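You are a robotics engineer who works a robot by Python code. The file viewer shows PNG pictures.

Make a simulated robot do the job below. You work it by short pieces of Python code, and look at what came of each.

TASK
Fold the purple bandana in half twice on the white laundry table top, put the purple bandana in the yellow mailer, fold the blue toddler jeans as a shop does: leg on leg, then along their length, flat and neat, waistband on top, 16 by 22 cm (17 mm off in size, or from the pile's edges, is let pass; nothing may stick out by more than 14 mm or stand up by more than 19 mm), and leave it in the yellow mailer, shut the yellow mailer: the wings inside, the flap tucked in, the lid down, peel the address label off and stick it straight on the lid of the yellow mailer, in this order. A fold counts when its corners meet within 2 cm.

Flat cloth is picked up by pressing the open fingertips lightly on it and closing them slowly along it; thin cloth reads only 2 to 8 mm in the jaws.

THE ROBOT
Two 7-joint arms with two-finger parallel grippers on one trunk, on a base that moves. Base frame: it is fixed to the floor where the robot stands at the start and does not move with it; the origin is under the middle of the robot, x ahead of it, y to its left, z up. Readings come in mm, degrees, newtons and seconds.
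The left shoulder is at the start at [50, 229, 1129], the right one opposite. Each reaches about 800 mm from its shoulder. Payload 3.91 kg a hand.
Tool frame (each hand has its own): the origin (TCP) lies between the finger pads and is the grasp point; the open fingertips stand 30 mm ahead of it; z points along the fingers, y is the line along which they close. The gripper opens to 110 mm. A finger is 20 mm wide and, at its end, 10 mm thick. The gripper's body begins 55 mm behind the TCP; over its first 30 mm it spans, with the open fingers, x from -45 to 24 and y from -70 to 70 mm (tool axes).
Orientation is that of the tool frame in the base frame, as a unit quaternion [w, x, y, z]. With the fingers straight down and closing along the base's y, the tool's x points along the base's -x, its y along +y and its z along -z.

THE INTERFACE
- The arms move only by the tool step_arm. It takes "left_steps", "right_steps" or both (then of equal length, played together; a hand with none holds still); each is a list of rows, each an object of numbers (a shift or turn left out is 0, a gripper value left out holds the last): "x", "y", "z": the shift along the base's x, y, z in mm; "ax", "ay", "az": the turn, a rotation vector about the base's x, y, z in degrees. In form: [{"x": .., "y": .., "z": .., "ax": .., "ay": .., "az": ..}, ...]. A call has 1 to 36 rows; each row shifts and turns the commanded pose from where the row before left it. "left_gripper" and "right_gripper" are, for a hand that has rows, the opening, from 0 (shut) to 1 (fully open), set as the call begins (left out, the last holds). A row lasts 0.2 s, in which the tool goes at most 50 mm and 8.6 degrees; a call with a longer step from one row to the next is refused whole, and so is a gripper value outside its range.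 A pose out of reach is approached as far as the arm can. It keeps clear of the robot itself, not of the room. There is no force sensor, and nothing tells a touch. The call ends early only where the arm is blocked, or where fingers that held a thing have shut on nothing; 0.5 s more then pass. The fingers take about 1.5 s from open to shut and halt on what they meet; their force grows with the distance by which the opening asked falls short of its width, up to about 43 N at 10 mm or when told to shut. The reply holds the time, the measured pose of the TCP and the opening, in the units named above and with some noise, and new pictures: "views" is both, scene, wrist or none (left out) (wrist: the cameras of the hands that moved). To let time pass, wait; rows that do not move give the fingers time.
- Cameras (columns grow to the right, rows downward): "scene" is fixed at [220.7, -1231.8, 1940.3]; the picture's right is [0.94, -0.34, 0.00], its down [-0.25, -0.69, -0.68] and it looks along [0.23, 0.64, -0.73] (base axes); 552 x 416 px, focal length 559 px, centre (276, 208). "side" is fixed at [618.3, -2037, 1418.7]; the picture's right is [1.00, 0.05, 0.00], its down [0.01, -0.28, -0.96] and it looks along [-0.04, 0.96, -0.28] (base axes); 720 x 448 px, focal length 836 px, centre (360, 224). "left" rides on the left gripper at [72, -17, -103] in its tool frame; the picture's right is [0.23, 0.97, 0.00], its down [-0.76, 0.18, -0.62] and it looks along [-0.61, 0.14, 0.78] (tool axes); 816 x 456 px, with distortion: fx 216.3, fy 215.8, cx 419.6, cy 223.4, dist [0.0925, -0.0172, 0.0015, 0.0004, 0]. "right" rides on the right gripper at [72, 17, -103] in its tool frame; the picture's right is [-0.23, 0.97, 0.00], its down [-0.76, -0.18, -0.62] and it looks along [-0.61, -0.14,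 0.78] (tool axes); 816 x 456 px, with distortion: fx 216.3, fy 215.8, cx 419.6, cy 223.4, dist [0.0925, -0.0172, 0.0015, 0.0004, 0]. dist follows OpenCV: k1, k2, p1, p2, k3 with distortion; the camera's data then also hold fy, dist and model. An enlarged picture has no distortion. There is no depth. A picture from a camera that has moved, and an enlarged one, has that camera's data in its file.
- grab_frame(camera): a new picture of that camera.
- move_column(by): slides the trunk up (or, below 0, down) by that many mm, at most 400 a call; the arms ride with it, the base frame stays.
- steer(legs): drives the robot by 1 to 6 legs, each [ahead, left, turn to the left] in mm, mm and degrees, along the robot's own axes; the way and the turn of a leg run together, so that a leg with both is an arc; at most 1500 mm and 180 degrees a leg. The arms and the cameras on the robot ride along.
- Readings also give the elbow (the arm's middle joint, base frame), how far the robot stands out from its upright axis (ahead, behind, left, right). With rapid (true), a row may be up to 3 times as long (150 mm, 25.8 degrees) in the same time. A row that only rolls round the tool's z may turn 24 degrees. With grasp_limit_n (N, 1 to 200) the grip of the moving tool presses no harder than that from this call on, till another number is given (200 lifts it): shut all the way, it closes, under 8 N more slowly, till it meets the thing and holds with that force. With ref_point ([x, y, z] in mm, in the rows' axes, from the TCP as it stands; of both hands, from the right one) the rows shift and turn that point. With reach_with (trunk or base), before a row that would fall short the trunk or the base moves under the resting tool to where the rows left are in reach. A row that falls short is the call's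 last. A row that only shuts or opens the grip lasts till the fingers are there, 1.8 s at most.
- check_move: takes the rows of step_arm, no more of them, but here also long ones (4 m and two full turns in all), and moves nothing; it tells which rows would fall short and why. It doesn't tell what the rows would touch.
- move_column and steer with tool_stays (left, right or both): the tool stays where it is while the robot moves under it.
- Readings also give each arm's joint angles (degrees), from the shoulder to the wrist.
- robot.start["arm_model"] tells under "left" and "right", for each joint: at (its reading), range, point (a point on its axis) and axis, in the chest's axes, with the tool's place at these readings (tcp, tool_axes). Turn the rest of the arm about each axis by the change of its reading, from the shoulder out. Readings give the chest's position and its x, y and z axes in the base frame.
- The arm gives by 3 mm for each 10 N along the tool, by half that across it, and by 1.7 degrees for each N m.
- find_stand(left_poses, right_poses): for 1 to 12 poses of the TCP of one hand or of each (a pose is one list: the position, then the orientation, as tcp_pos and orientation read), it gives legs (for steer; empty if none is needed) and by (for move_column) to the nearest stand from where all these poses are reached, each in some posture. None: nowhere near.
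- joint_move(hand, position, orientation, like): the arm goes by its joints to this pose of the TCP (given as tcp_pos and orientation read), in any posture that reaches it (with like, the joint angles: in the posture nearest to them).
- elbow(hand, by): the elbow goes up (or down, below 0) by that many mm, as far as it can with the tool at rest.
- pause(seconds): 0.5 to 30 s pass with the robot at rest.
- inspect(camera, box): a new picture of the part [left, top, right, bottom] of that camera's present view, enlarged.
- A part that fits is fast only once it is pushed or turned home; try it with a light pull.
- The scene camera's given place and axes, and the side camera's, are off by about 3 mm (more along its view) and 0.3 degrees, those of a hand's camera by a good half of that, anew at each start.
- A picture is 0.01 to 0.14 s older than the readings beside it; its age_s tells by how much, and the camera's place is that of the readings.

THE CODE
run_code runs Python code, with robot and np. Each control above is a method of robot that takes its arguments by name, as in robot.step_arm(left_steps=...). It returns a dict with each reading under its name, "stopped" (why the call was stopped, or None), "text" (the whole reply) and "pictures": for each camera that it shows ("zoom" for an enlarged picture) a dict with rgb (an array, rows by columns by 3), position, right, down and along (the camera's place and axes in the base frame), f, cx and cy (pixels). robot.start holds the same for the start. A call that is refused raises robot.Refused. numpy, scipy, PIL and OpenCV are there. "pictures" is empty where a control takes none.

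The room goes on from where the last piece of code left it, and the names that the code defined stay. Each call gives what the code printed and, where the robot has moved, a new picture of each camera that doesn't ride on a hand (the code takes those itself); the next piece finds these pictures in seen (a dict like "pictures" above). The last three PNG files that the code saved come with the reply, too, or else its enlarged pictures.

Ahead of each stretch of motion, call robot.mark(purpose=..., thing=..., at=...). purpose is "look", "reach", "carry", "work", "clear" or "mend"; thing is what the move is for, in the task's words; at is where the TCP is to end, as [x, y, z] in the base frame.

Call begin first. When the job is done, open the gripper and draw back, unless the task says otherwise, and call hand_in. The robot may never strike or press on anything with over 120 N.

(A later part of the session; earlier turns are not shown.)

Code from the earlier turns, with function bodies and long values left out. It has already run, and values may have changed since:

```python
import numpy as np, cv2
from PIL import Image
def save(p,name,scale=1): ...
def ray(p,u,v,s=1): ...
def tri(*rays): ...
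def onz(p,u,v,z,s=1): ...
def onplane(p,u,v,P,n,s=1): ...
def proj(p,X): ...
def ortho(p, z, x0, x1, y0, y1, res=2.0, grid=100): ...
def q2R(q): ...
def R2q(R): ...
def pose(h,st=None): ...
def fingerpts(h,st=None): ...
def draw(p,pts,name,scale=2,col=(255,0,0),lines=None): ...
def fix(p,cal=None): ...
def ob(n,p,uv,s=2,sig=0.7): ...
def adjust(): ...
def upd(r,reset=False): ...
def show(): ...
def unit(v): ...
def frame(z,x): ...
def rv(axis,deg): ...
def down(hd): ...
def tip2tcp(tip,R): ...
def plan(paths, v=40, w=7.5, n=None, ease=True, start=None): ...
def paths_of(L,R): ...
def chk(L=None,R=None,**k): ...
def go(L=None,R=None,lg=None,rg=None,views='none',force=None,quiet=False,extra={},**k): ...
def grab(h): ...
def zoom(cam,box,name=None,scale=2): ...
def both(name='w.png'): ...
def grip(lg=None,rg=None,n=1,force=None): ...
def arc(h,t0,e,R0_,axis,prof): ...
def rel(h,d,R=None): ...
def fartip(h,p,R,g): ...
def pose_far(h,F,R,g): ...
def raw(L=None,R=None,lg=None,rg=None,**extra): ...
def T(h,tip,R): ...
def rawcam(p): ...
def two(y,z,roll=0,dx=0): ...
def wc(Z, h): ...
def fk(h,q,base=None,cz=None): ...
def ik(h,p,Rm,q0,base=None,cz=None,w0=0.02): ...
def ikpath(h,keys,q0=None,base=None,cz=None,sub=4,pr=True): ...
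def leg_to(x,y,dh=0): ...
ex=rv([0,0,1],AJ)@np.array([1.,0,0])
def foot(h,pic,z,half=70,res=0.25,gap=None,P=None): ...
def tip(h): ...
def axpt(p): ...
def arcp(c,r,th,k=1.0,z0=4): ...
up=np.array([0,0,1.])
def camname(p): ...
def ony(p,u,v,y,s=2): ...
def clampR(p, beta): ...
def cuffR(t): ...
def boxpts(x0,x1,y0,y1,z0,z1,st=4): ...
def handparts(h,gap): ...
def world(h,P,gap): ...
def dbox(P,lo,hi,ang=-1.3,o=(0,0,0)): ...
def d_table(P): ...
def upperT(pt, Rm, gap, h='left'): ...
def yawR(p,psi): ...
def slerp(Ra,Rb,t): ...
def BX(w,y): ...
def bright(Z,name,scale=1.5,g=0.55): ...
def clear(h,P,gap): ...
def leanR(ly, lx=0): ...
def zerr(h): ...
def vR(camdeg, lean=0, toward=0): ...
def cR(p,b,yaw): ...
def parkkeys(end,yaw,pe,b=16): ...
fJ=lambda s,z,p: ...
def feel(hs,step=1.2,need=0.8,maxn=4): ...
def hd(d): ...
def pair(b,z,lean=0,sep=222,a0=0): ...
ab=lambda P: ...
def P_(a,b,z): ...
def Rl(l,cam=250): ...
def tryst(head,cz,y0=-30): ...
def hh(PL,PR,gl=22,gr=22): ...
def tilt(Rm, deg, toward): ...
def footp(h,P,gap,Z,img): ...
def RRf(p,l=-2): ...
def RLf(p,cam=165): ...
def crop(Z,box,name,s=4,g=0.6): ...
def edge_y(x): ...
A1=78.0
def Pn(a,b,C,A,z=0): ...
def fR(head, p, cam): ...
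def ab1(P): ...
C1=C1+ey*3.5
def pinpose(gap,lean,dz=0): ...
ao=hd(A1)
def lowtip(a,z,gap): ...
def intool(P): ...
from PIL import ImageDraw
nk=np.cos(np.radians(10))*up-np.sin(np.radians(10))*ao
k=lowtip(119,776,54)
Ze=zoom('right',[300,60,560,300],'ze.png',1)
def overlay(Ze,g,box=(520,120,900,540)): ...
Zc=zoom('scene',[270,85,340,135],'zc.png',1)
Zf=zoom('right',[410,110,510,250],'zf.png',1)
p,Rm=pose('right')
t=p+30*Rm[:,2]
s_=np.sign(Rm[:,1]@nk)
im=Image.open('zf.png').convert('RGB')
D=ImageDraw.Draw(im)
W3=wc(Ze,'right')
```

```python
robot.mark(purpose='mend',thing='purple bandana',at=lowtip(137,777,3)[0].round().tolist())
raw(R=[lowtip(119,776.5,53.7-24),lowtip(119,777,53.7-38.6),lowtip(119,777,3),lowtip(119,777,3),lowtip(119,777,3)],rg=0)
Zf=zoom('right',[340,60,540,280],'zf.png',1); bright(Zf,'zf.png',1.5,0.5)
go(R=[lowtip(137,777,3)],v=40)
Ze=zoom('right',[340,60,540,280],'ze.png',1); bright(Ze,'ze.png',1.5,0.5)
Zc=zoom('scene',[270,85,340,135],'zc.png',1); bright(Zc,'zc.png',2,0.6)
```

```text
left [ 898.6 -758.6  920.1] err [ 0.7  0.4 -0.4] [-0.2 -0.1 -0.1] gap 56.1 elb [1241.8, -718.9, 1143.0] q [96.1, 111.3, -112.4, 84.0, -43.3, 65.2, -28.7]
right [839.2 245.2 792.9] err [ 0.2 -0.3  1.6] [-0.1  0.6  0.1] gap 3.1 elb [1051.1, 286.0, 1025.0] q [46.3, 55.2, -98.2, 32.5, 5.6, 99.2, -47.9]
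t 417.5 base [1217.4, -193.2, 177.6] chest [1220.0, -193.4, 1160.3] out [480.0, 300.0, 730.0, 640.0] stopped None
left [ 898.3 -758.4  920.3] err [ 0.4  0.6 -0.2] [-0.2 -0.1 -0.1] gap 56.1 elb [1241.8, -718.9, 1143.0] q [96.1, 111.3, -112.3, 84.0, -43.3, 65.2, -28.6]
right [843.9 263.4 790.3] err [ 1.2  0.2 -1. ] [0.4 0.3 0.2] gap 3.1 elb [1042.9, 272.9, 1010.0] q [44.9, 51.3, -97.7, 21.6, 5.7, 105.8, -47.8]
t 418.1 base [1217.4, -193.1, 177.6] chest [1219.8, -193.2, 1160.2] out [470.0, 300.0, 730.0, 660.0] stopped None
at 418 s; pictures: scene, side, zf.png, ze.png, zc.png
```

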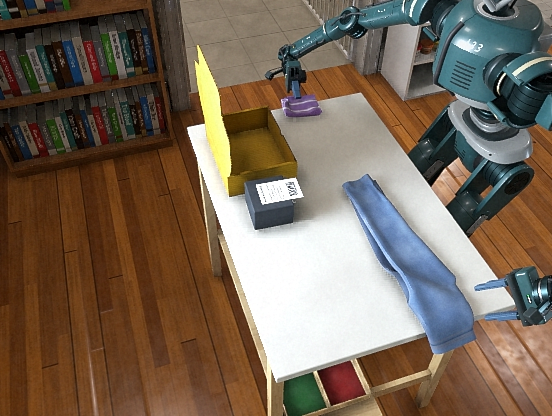

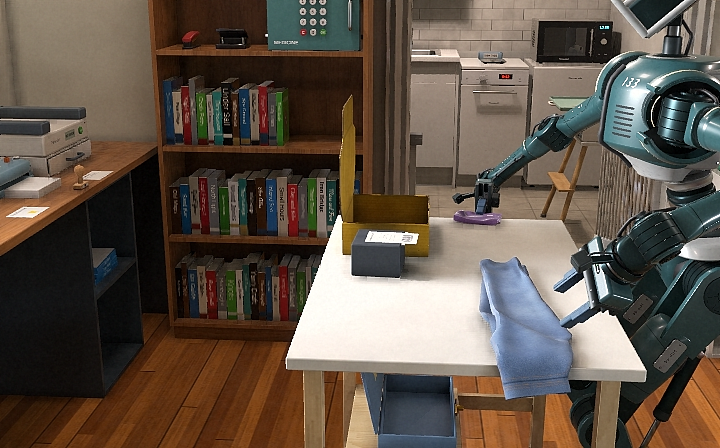

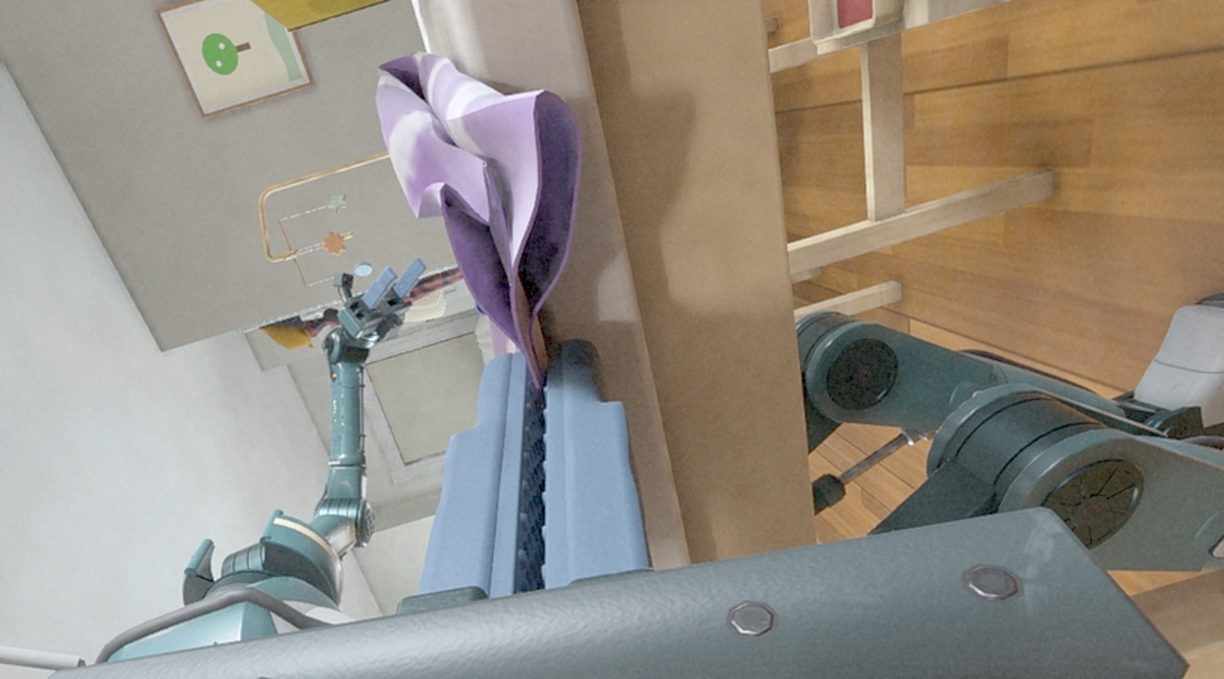

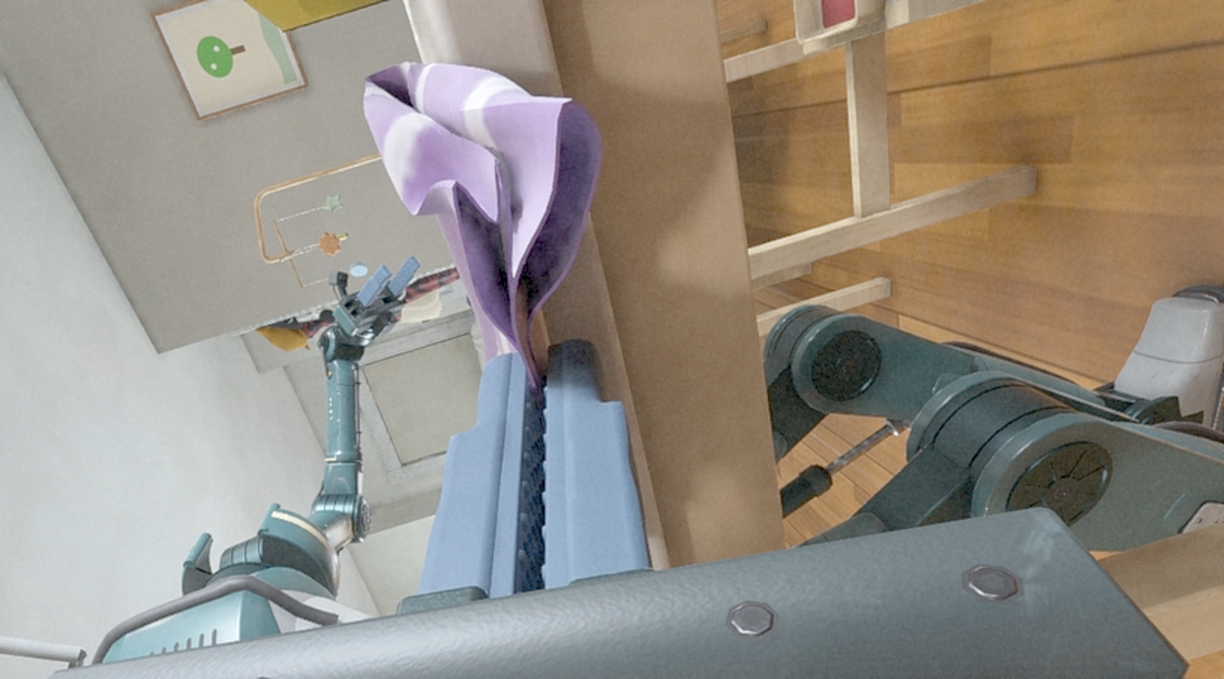

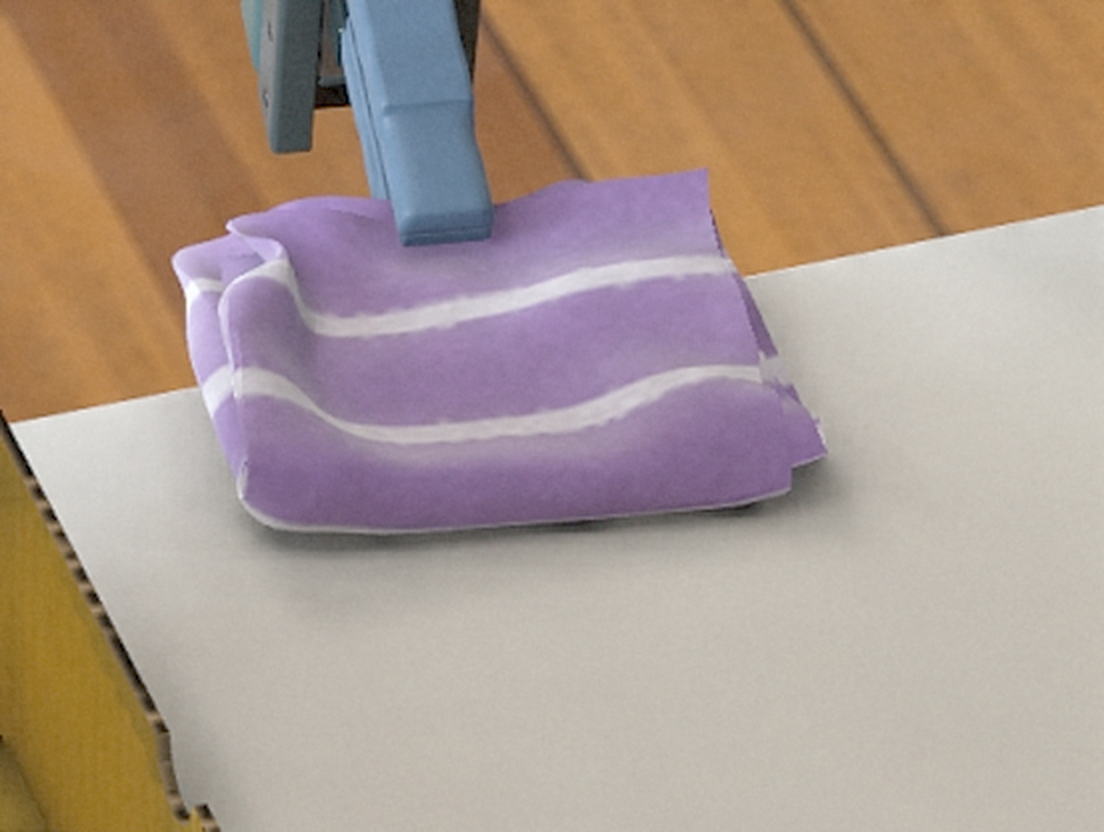

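```python
Zf=zoom('right',[385,140,455,215],'zf.png',1); bright(Zf,'zf.png',1.5,0.4)
```

```text
at 418 s; pictures: zf.png
```

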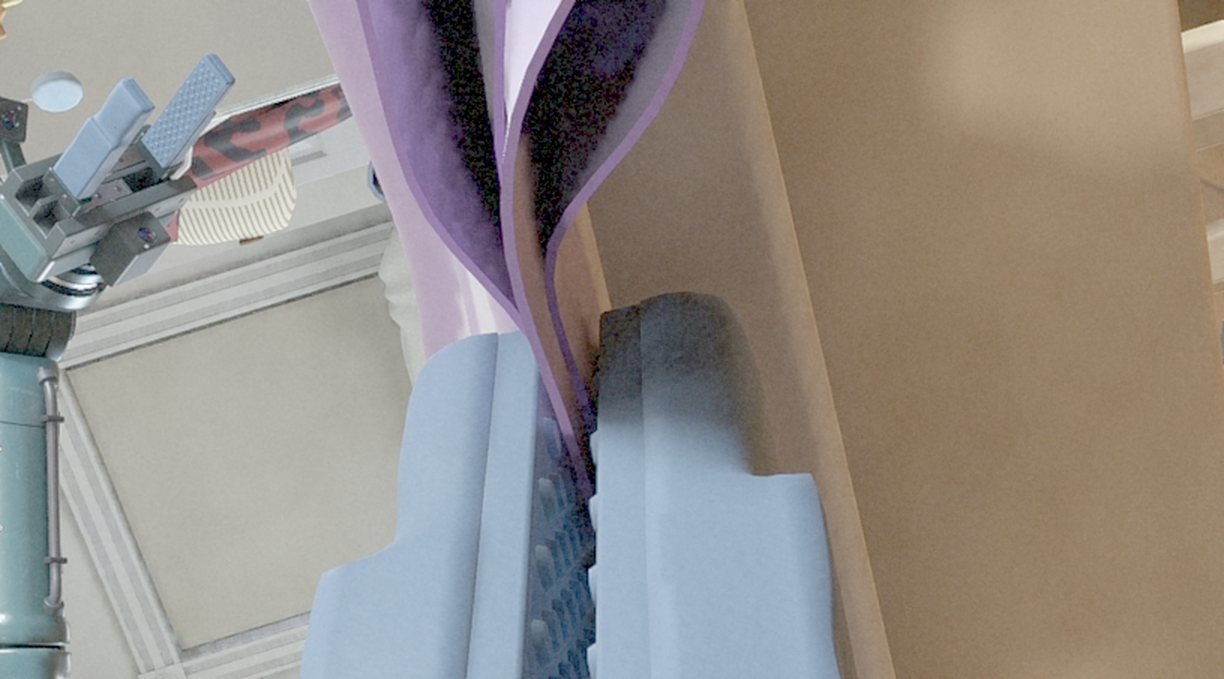

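```python
def hk(a,z,p): return T('right',Pn(a,25,C1,A1,z),fR(A1+180,p,-1))
kr=[hk(134,800,22),hk(122,835,40),hk(100,875,56),hk(72,925,66),T('right',np.array([775,130,1000.]),fR(236,68,-1)),T('right',np.array([660,75,1005.]),fR(198,66,-1)),T('right',np.array([585,54,975.]),fR(180,60,-1)),T('right',np.array([556,52,925.]),fR(178,54,-1))]
r=chk(R=kr,v=130,w=45)
if 'every row' in r['text']:
    robot.mark(purpose='carry',thing='purple bandana',at=kr[-1][0].round().tolist())
    go(R=kr,v=130,w=45)
    Za=zoom('right',[250,0,620,300],'za.png',1); bright(Za,'za.png',1.5,0.5)
    Zs=zoom('side',[335,130,455,260],'zs.png',1); bright(Zs,'zs.png',1.5,0.6)
    Zc=zoom('scene',[205,80,305,190],'zc.png',1); bright(Zc,'zc.png',2,0.6)
```

```text
25 rows: every row is in reach
left [ 898.2 -758.3  920.4] err [ 0.3  0.7 -0.1] [-0.2 -0.1 -0.1] gap 56.1 elb [1243.0, -719.0, 1141.0] q [96.0, 111.4, -112.0, 84.1, -43.4, 65.4, -28.4]
right [575.   53.  956.2] err [-0.1 -0.1 -0.7] [ 0.2 -0.4  0.3] gap 3.1 elb [926.0, 217.9, 1174.0] q [94.6, 36.6, -106.4, 79.1, -112.4, 52.6, 143.2]
t 423.6 base [1217.4, -193.2, 177.6] chest [1219.6, -193.3, 1158.7] out [680.0, 300.0, 730.0, 470.0] stopped None
at 424 s; pictures: scene, side, za.png, zs.png, zc.png
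```

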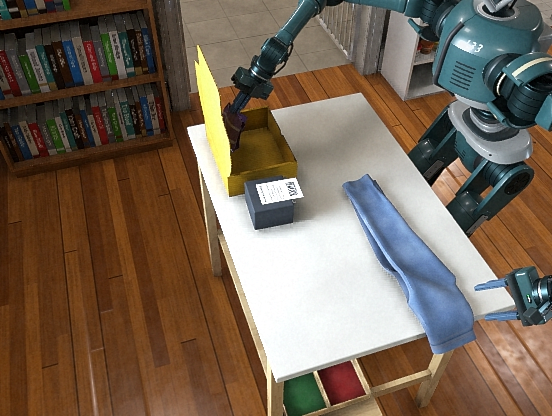

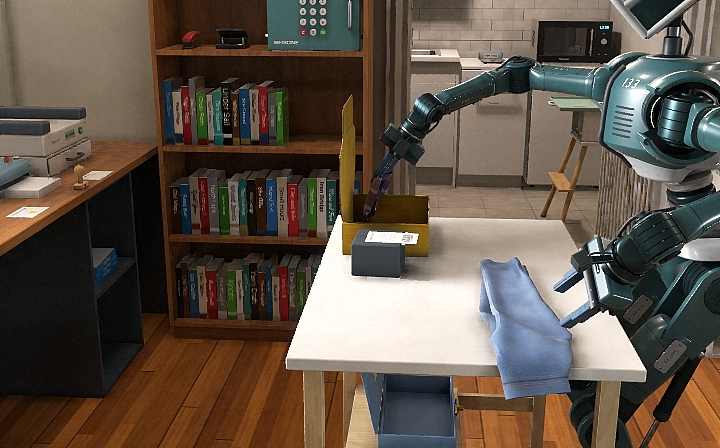

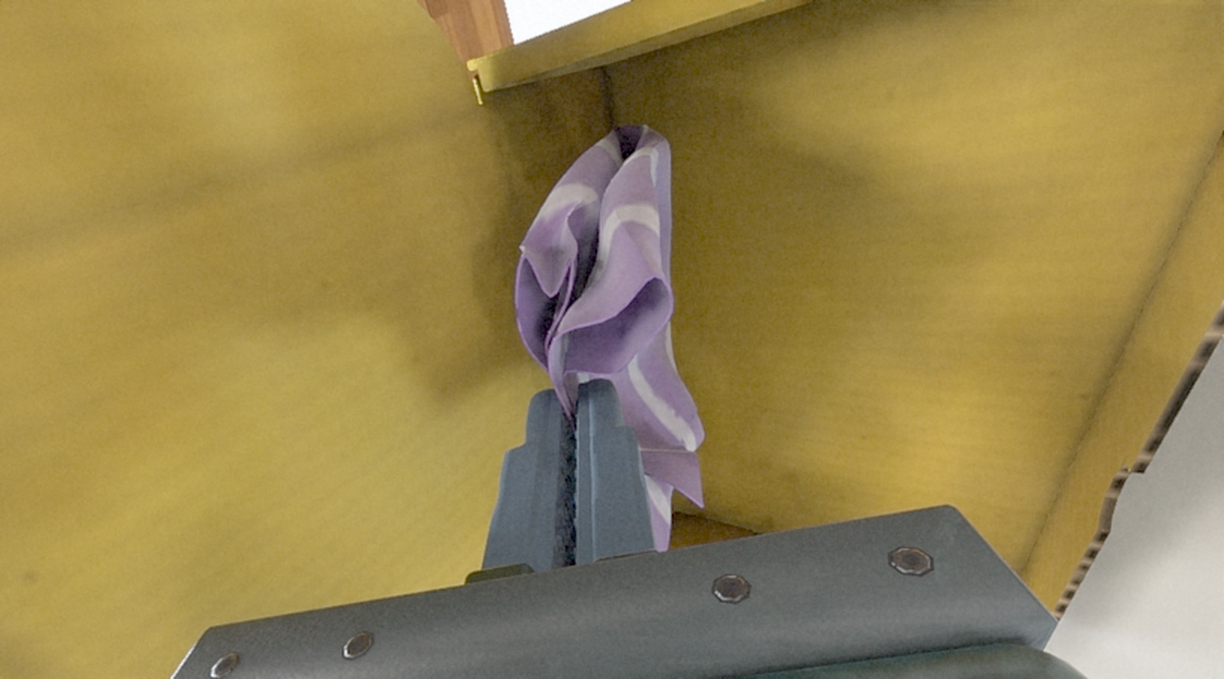

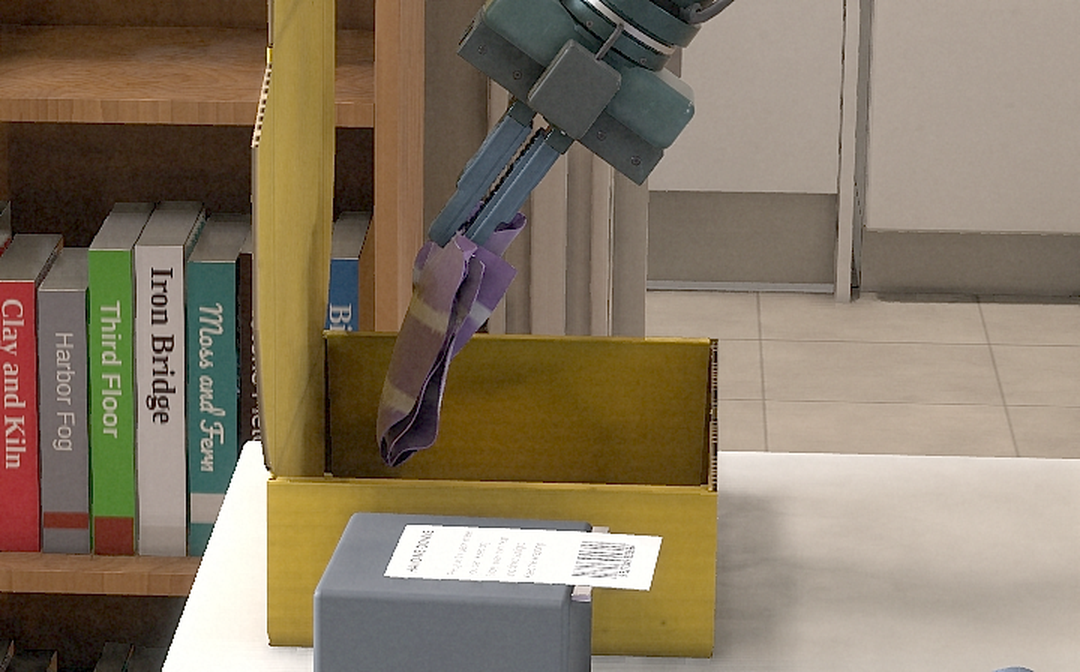

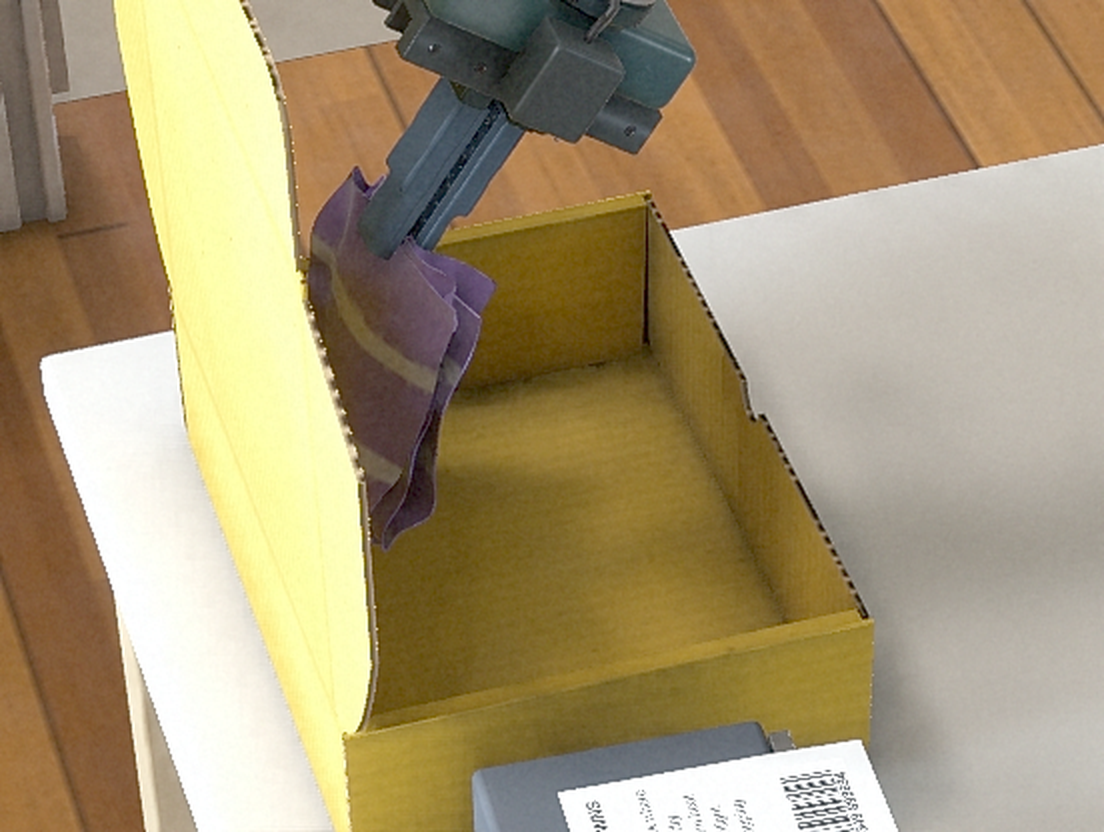

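```python
W=wc(Za,'right')
p,e=tri(ray(Zs,395,465,1.5),ray(Zc,386,547,2)); print('nose open side',p,e)
p2,e=tri(ray(Zs,516,268,1.5),ray(Zc,495,287,2)); print('Q2',p2,e)
for y in (105,115,125): print('nose crease side',ony(W,632,127,y,1.5))
print('tip',tip('right'))
lay=[(556,925,54),(560,895,54),(572,878,52),(590,860,53),(608,842,58),(624,824,64),(636,808,69),(641,800,71)]
kr=[T('right',np.array([x,52-(x-556)*0.033,z]),fR(178,p,-1)) for x,z,p in lay]
for k,l in zip(kr,lay): print(l,clear('right',k,4),clear('right',k,26)['front'], round(np.hypot(l[0]-525,l[1]-785)))
```

```text
nose open side [533.2 -13.5 830.1] [0.4, 0.4]
Q2 [590.6  14.7 922.7] [0.6, 0.6]
nose crease side [452. 105. 699.]
nose crease side [571. 115. 893.]
nose crease side [ 690.  125. 1086.]
tip [556.02804219  51.90978655 924.22052399]
(556, 925, 54) {'wall-y': (179, 'f+'), 'wall+y': (87, 'f+'), 'front': (105, 'rail'), 'lid': (54, 'f-'), 'disp': (218, 'back')} (105, 'rail') 143
(560, 895, 54) {'wall-y': (163, 'back'), 'wall+y': (70, 'f+'), 'front': (75, 'rail'), 'lid': (58, 'f-'), 'disp': (201, 'back')} (75, 'rail') 115
(572, 878, 52) {'wall-y': (152, 'back'), 'wall+y': (65, 'f+'), 'front': (52, 'rail'), 'lid': (70, 'f-'), 'disp': (192, 'back')} (52, 'rail') 104
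(590, 860, 53) {'wall-y': (143, 'back'), 'wall+y': (64, 'rail'), 'front': (35, 'rail'), 'lid': (88, 'f-'), 'disp': (185, 'back')} (35, 'rail') 99
(608, 842, 58) {'wall-y': (138, 'back'), 'wall+y': (60, 'rail'), 'front': (27, 'rail'), 'lid': (105, 'f-'), 'disp': (181, 'back')} (23, 'f+') 101
(624, 824, 64) {'wall-y': (134, 'back'), 'wall+y': (59, 'rail'), 'front': (17, 'f+'), 'lid': (118, 'rail'), 'disp': (178, 'back')} (6, 'f+') 106
(636, 808, 69) {'wall-y': (132, 'back'), 'wall+y': (55, 'cam'), 'front': (5, 'f+'), 'lid': (121, 'rail'), 'disp': (176, 'back')} (-4, 'f+') 113
(641, 800, 71) {'wall-y': (131, 'back'), 'wall+y': (50, 'cam'), 'front': (0, 'f+'), 'lid': (123, 'rail'), 'disp': (175, 'back')} (-6, 'f+') 117
at 424 s; pictures: none, as the robot has not moved
```

```python
lay=[(550,900,52),(553,884,50),(570,872,50),(592,855,54),(610,836,60),(621,817,66),(626,804,69)]
kr=[T('right',np.array([x,53-(x-556)*0.033,z]),fR(178,p,-1)) for x,z,p in lay]
print([clear('right',k,4)['front'] for k in kr])
r=chk(R=kr,v=70,w=30)
if 'every row' in r['text']:
    robot.mark(purpose='carry',thing='purple bandana',at=kr[-1][0].round().tolist())
    go(R=kr,v=70,w=30)
    Za=zoom('right',[200,0,620,300],'za.png',1); bright(Za,'za.png',1.5,0.5)
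    Zc=zoom('scene',[215,95,305,190],'zc.png',1); bright(Zc,'zc.png',2,0.55)
```

```text
[(80, 'rail'), (61, 'rail'), (43, 'rail'), (32, 'rail'), (24, 'rail'), (17, 'rail'), (10, 'rail')]
6 rows: every row is in reach
left [ 898.3 -758.3  920.4] err [ 0.4  0.7 -0.1] [-0.2 -0.1 -0.1] gap 56.1 elb [1243.1, -719.0, 1141.9] q [96.1, 111.4, -112.2, 84.1, -43.4, 65.3, -28.5]
right [638.8  52.6 839.2] err [ 0.6  0.6 -0.4] [-0.1 -0.2  0.3] gap 3.1 elb [927.9, 218.1, 1131.0] q [85.2, 36.7, -109.3, 79.7, -107.5, 53.3, 141.8]
t 425.5 base [1217.4, -193.2, 177.6] chest [1219.9, -193.0, 1159.7] out [620.0, 300.0, 730.0, 470.0] stopped None
at 425 s; pictures: scene, side, za.png, zc.png
```

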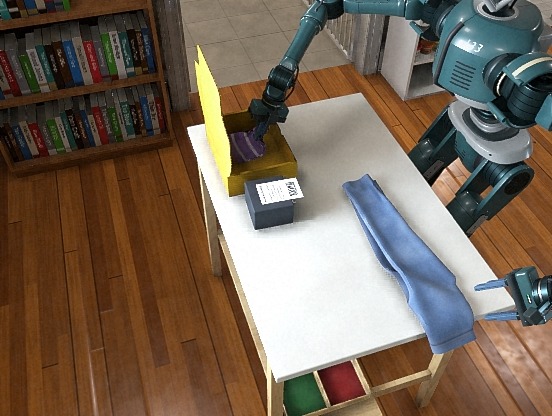

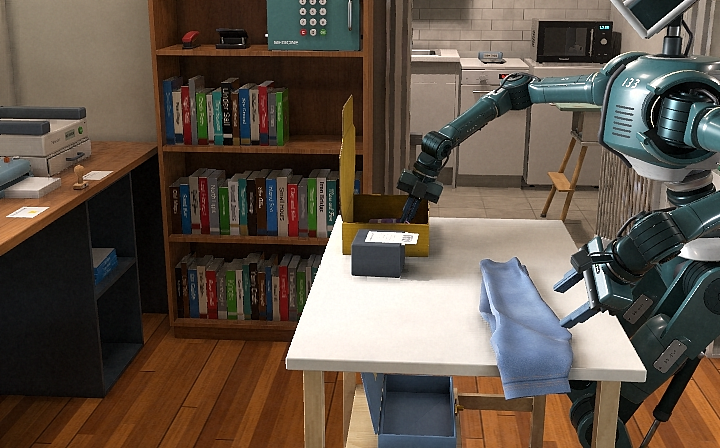

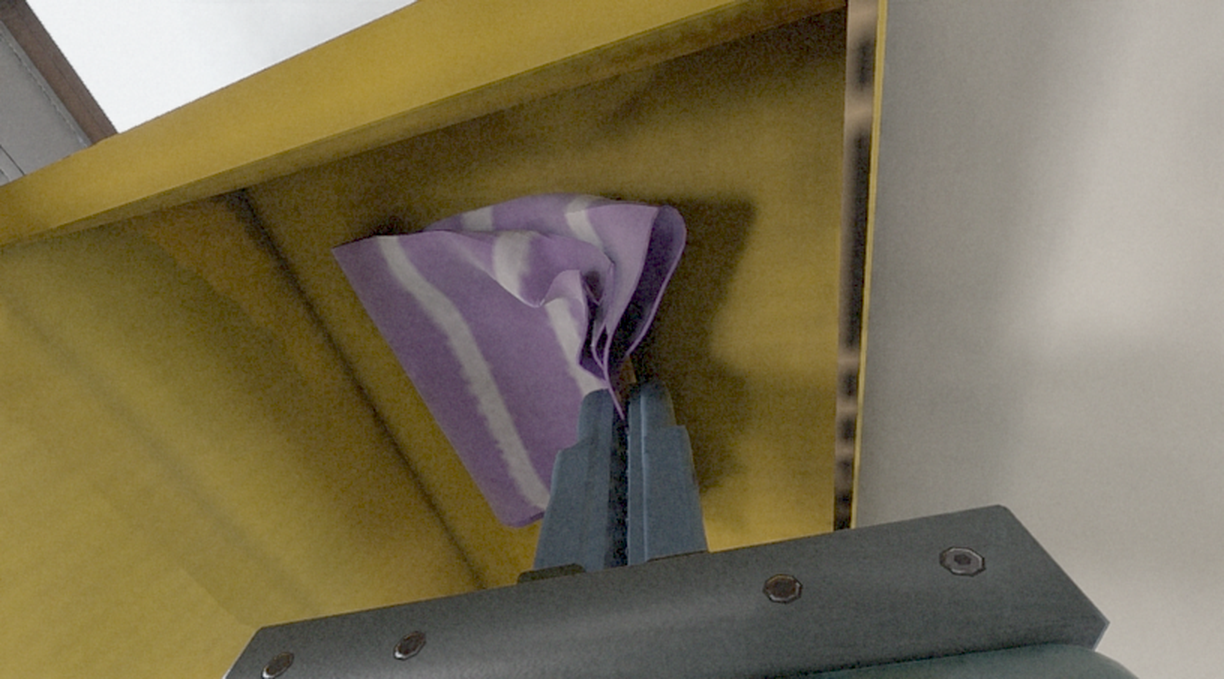

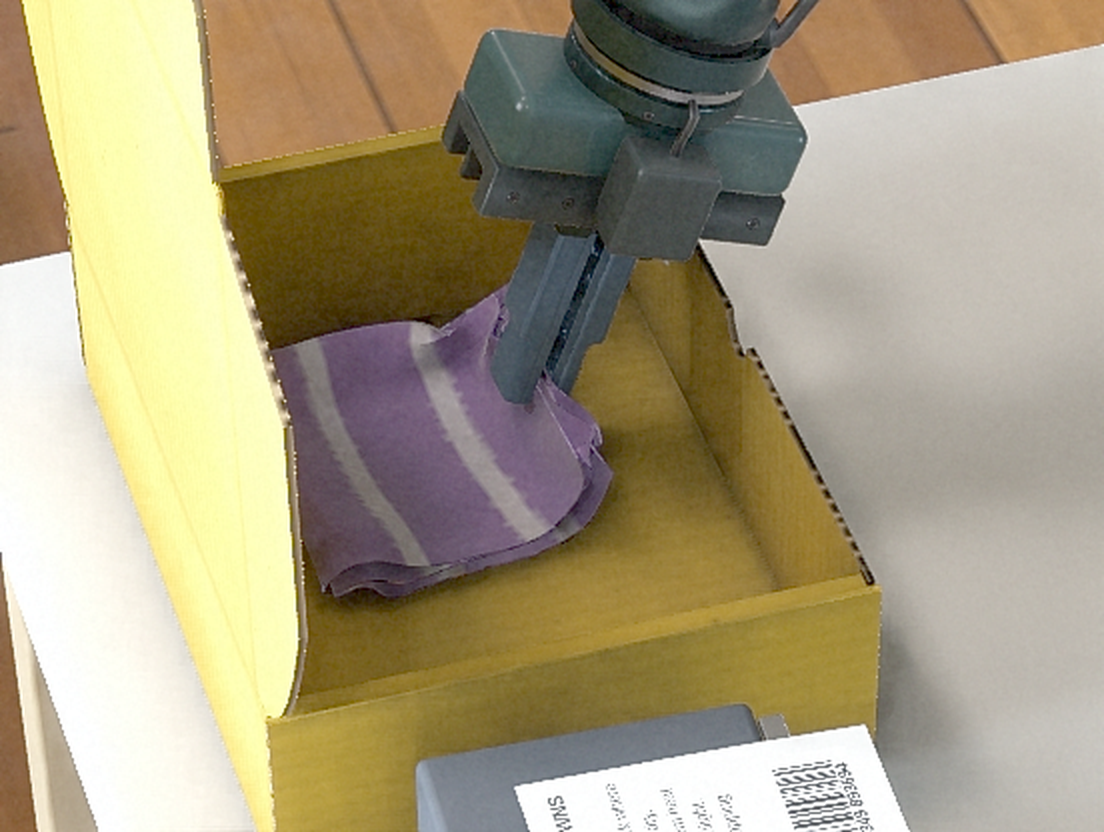

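```python
W=wc(Za,'right')
print('nose crease top',onz(W,333,247,797,1.5),'crease bottom',onz(W,550,195,783,1.5),onz(W,450,220,783,1.5),'nose open',onz(W,510,527,787,1.5))
print('floor corner back',onz(W,243,192,780.6,1.5), onz(W,470,570,780.6,1.5))
for uv in [(325,590),(400,597),(560,540),(280,348),(410,322)]: print(uv,onz(Zc,*uv,786,2))
```

```text
nose crease top [541.7 111.2 797. ] crease bottom [612.  108.3 783. ] [576.6 108.7 783. ] nose open [540.4 -14.9 787. ]
floor corner back [495.3 132.  780.6] [486.7 -58.2 780.6]
(325, 590) [534.6 -10.3 786. ]
(400, 597) [558.1 -22.4 786. ]
(560, 540) [619.7 -13.1 786. ]
(280, 348) [557.1 119.8 786. ]
(410, 322) [606.2 118.  786. ]
at 425 s; pictures: none, as the robot has not moved
```

```python
Rl=fR(178,69,-1); t0=np.array([626,58.7,803.]); zf=Rl[:,2]; nu=np.cos(np.radians(69))*up+np.sin(np.radians(69))*hd(178)
robot.mark(purpose='carry',thing='purple bandana',at=T('right',t0,Rl)[0].round().tolist())
go(R=[T('right',t0,Rl)],v=30,quiet=True)
robot.mark(purpose='clear',thing='purple bandana',at=[650,55,905])
raw(R=[T('right',t0+nu*4,Rl),T('right',t0+nu*5,Rl),T('right',t0+nu*5-zf*5,Rl)],rg=17)
kr=[T('right',t0+nu*4-zf*20,Rl),T('right',t0-zf*45,fR(178,72,-1)),T('right',t0-zf*75+ex*3,fR(178,78,-1))]
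print([clear('right',k,17)['front'] for k in kr])
go(R=kr,v=70)
Za=zoom('right',[280,80,600,330],'za.png',1); bright(Za,'za.png',1.5,0.5)
Zc=zoom('scene',[220,115,300,180],'zc.png',1); bright(Zc,'zc.png',2,0.55)
```

```text
left [ 898.4 -758.4  920.3] err [ 0.5  0.6 -0.2] [-0.2 -0.1 -0.1] gap 56.1 elb [1243.1, -719.0, 1141.9] q [96.1, 111.4, -112.2, 84.0, -43.4, 65.3, -28.5]
right [635.5  60.2 844.6] err [ 0.1  0.1 -0.5] [-0.2  0.   0.3] gap 17.0 elb [930.1, 220.9, 1133.0] q [85.5, 37.4, -108.8, 79.1, -106.6, 53.4, 140.1]
t 427.1 base [1217.4, -193.2, 177.6] chest [1220.0, -193.1, 1159.6] out [630.0, 300.0, 730.0, 470.0] stopped None
[(10, 'f+'), (7, 'f+'), (11, 'f+')]
left [ 898.4 -758.4  920.3] err [ 0.5  0.6 -0.2] [-0.2 -0.1 -0.1] gap 56.1 elb [1242.1, -719.3, 1142.9] q [96.1, 111.3, -112.5, 83.9, -43.2, 65.1, -28.7]
right [664.4  58.9 910. ] err [ 0.8 -0.3  0. ] [-0.  -0.3  0.2] gap 17.0 elb [937.1, 231.9, 1169.0] q [93.3, 39.8, -106.9, 83.7, -94.3, 67.1, 135.2]
t 428.0 base [1217.4, -193.2, 177.6] chest [1220.0, -193.0, 1160.7] out [610.0, 300.0, 730.0, 480.0] stopped None
at 428 s; pictures: scene, side, za.png, zc.png
```

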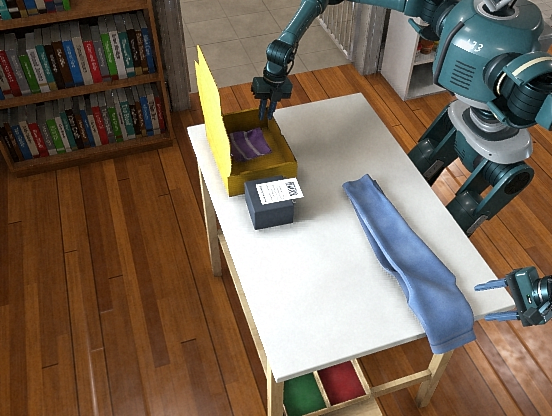

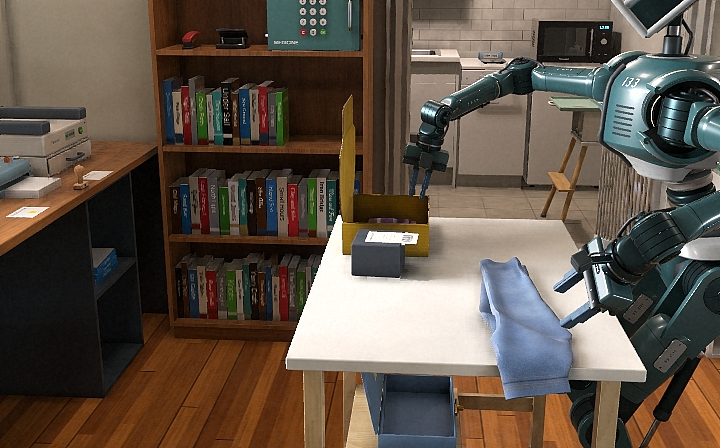

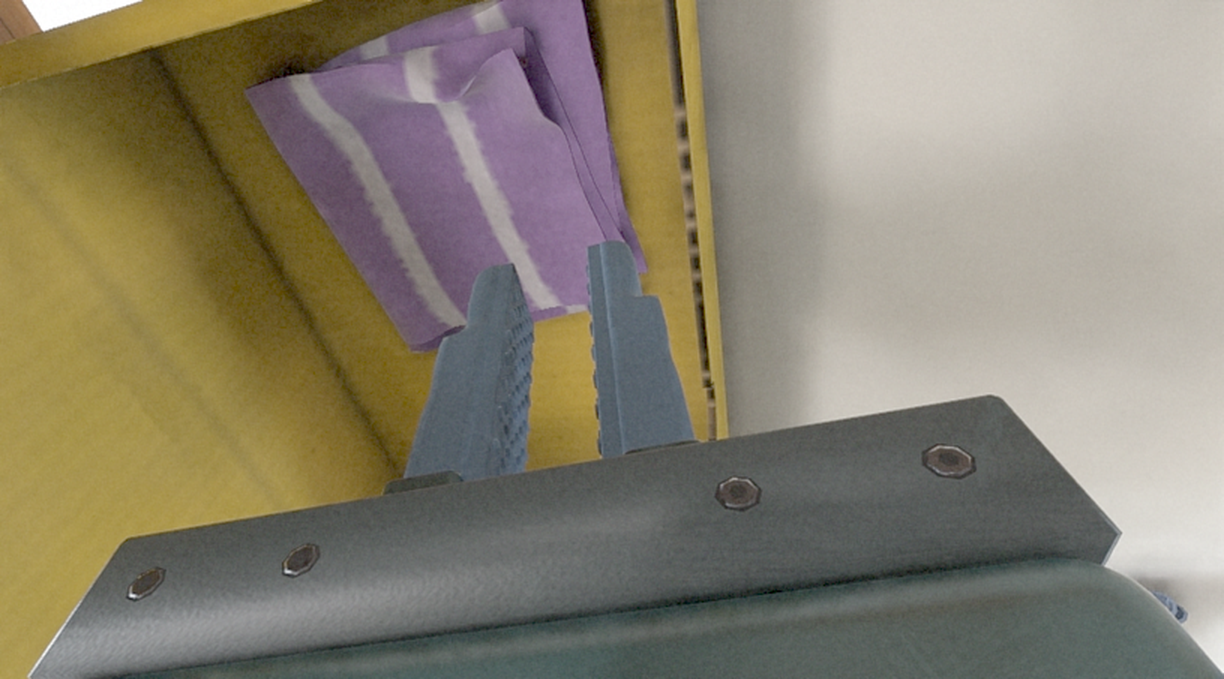

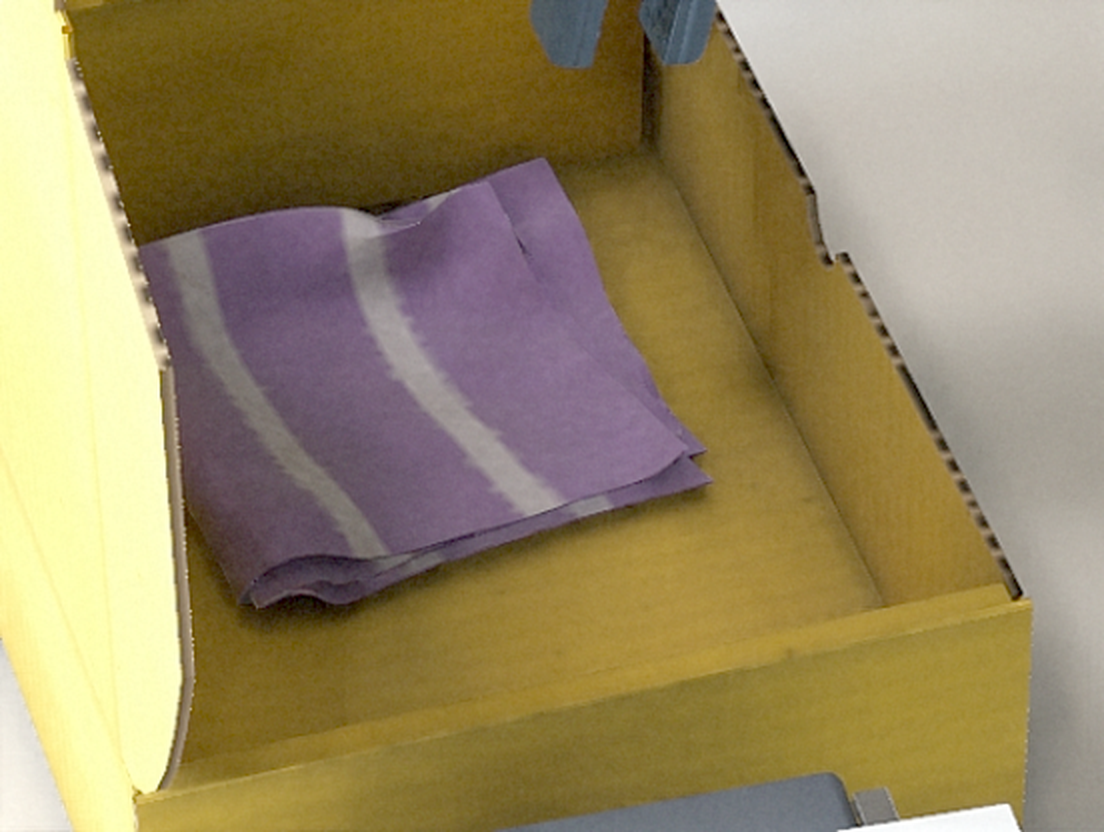

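```python
Zb=zoom('right',[380,50,480,150],'zb.png',1); bright(Zb,'zb.png',1.5,0.5)
Zd=zoom('scene',[255,135,285,165],'zd.png',1); bright(Zd,'zd.png',1.6,0.55)
for n,uv,z in [('P2',(711,482),784),('Q2',(706,450),782),('Q1',(688,452),788),('E-',(545,158),786),('W2',(487,180),796)]:
    print(n,onz(Zc,*uv,z,2))
W=wc(Za,'right')
print(tri(ray(W,510,49,1.5),ray(Zc,487,180,2)),tri(ray(W,647,271,1.5),ray(Zc,706,450,2)),tri(ray(W,247,90,1.5),ray(Zc,130,245,2)))
print('E+',onz(W,526,28,788,1.5))
```

```text
P2 [660.   -5.4 784. ]
Q2 [663.5   8.1 782. ]
Q1 [656.9   2.4 788. ]
E- [660.9 122.4 786. ]
W2 [640.6 107.3 796. ]
(array([638.8, 102.1, 800.6]), [0.2, 0.2]) (array([663.4,   9.5, 780.9]), [0.6, 0.6]) (array([546.3, 109.8, 801.5]), [2.9, 2.9])
E+ [641.5 104.9 788. ]
at 428 s; pictures: zb.png, zd.png
```

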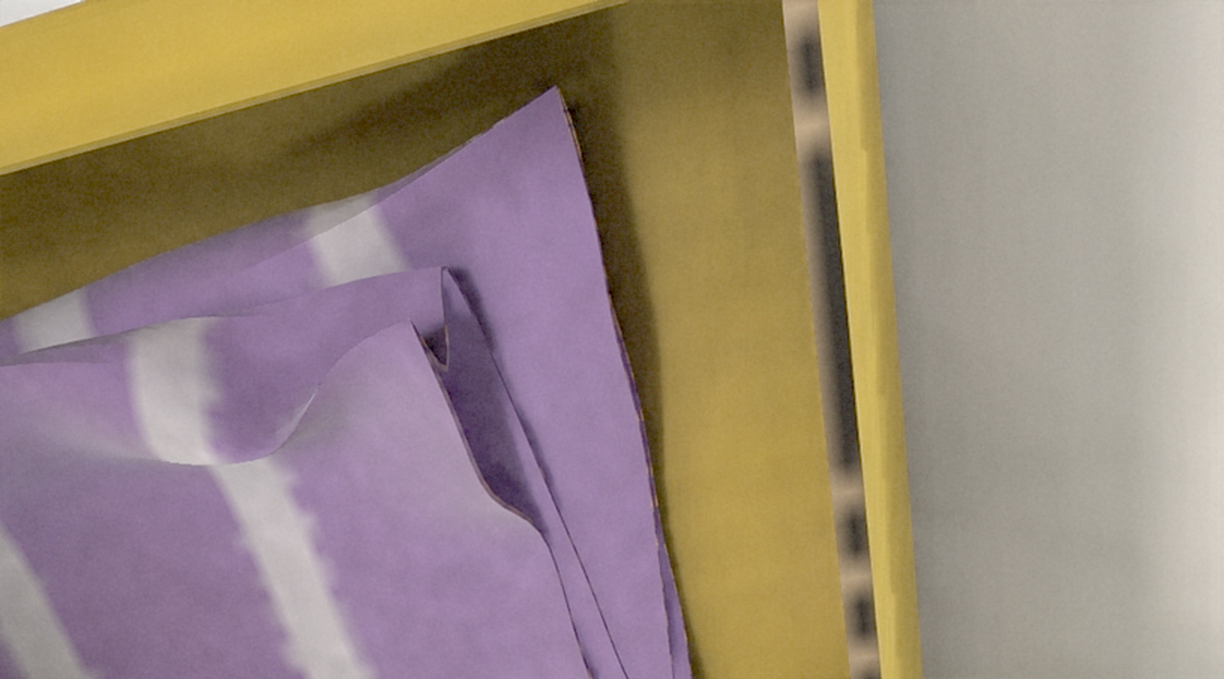

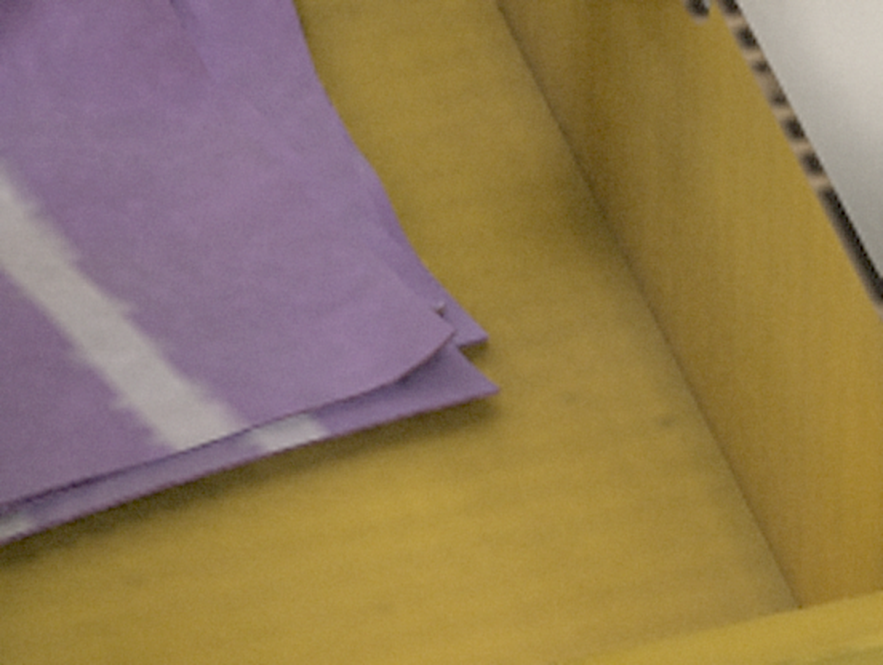

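```python
print('P1',onz(Zd,440,307,786,1.6),onz(Zd,499,390,783,1.6),onz(Zd,455,333,788,1.6),onz(Zd,488,341,782,1.6))
Za=zoom('left',[280,50,580,260],'za.png',1); bright(Za,'za.png',1.5,0.8)
Zs=zoom('side',[465,245,605,410],'zs.png',1); bright(Zs,'zs.png',2,0.8)
Zc=zoom('scene',[335,165,490,360],'zc.png',1); bright(Zc,'zc.png',2.2,0.8)
print(tip('left'))
```

```text
P1 [657.9  11.8 786. ] [661.   -4.2 783. ] [657.3   3.8 788. ] [663.4   7.1 782. ]
[ 880.55329859 -744.45037483  899.65799352]
at 428 s; pictures: za.png, zs.png, zc.png
```

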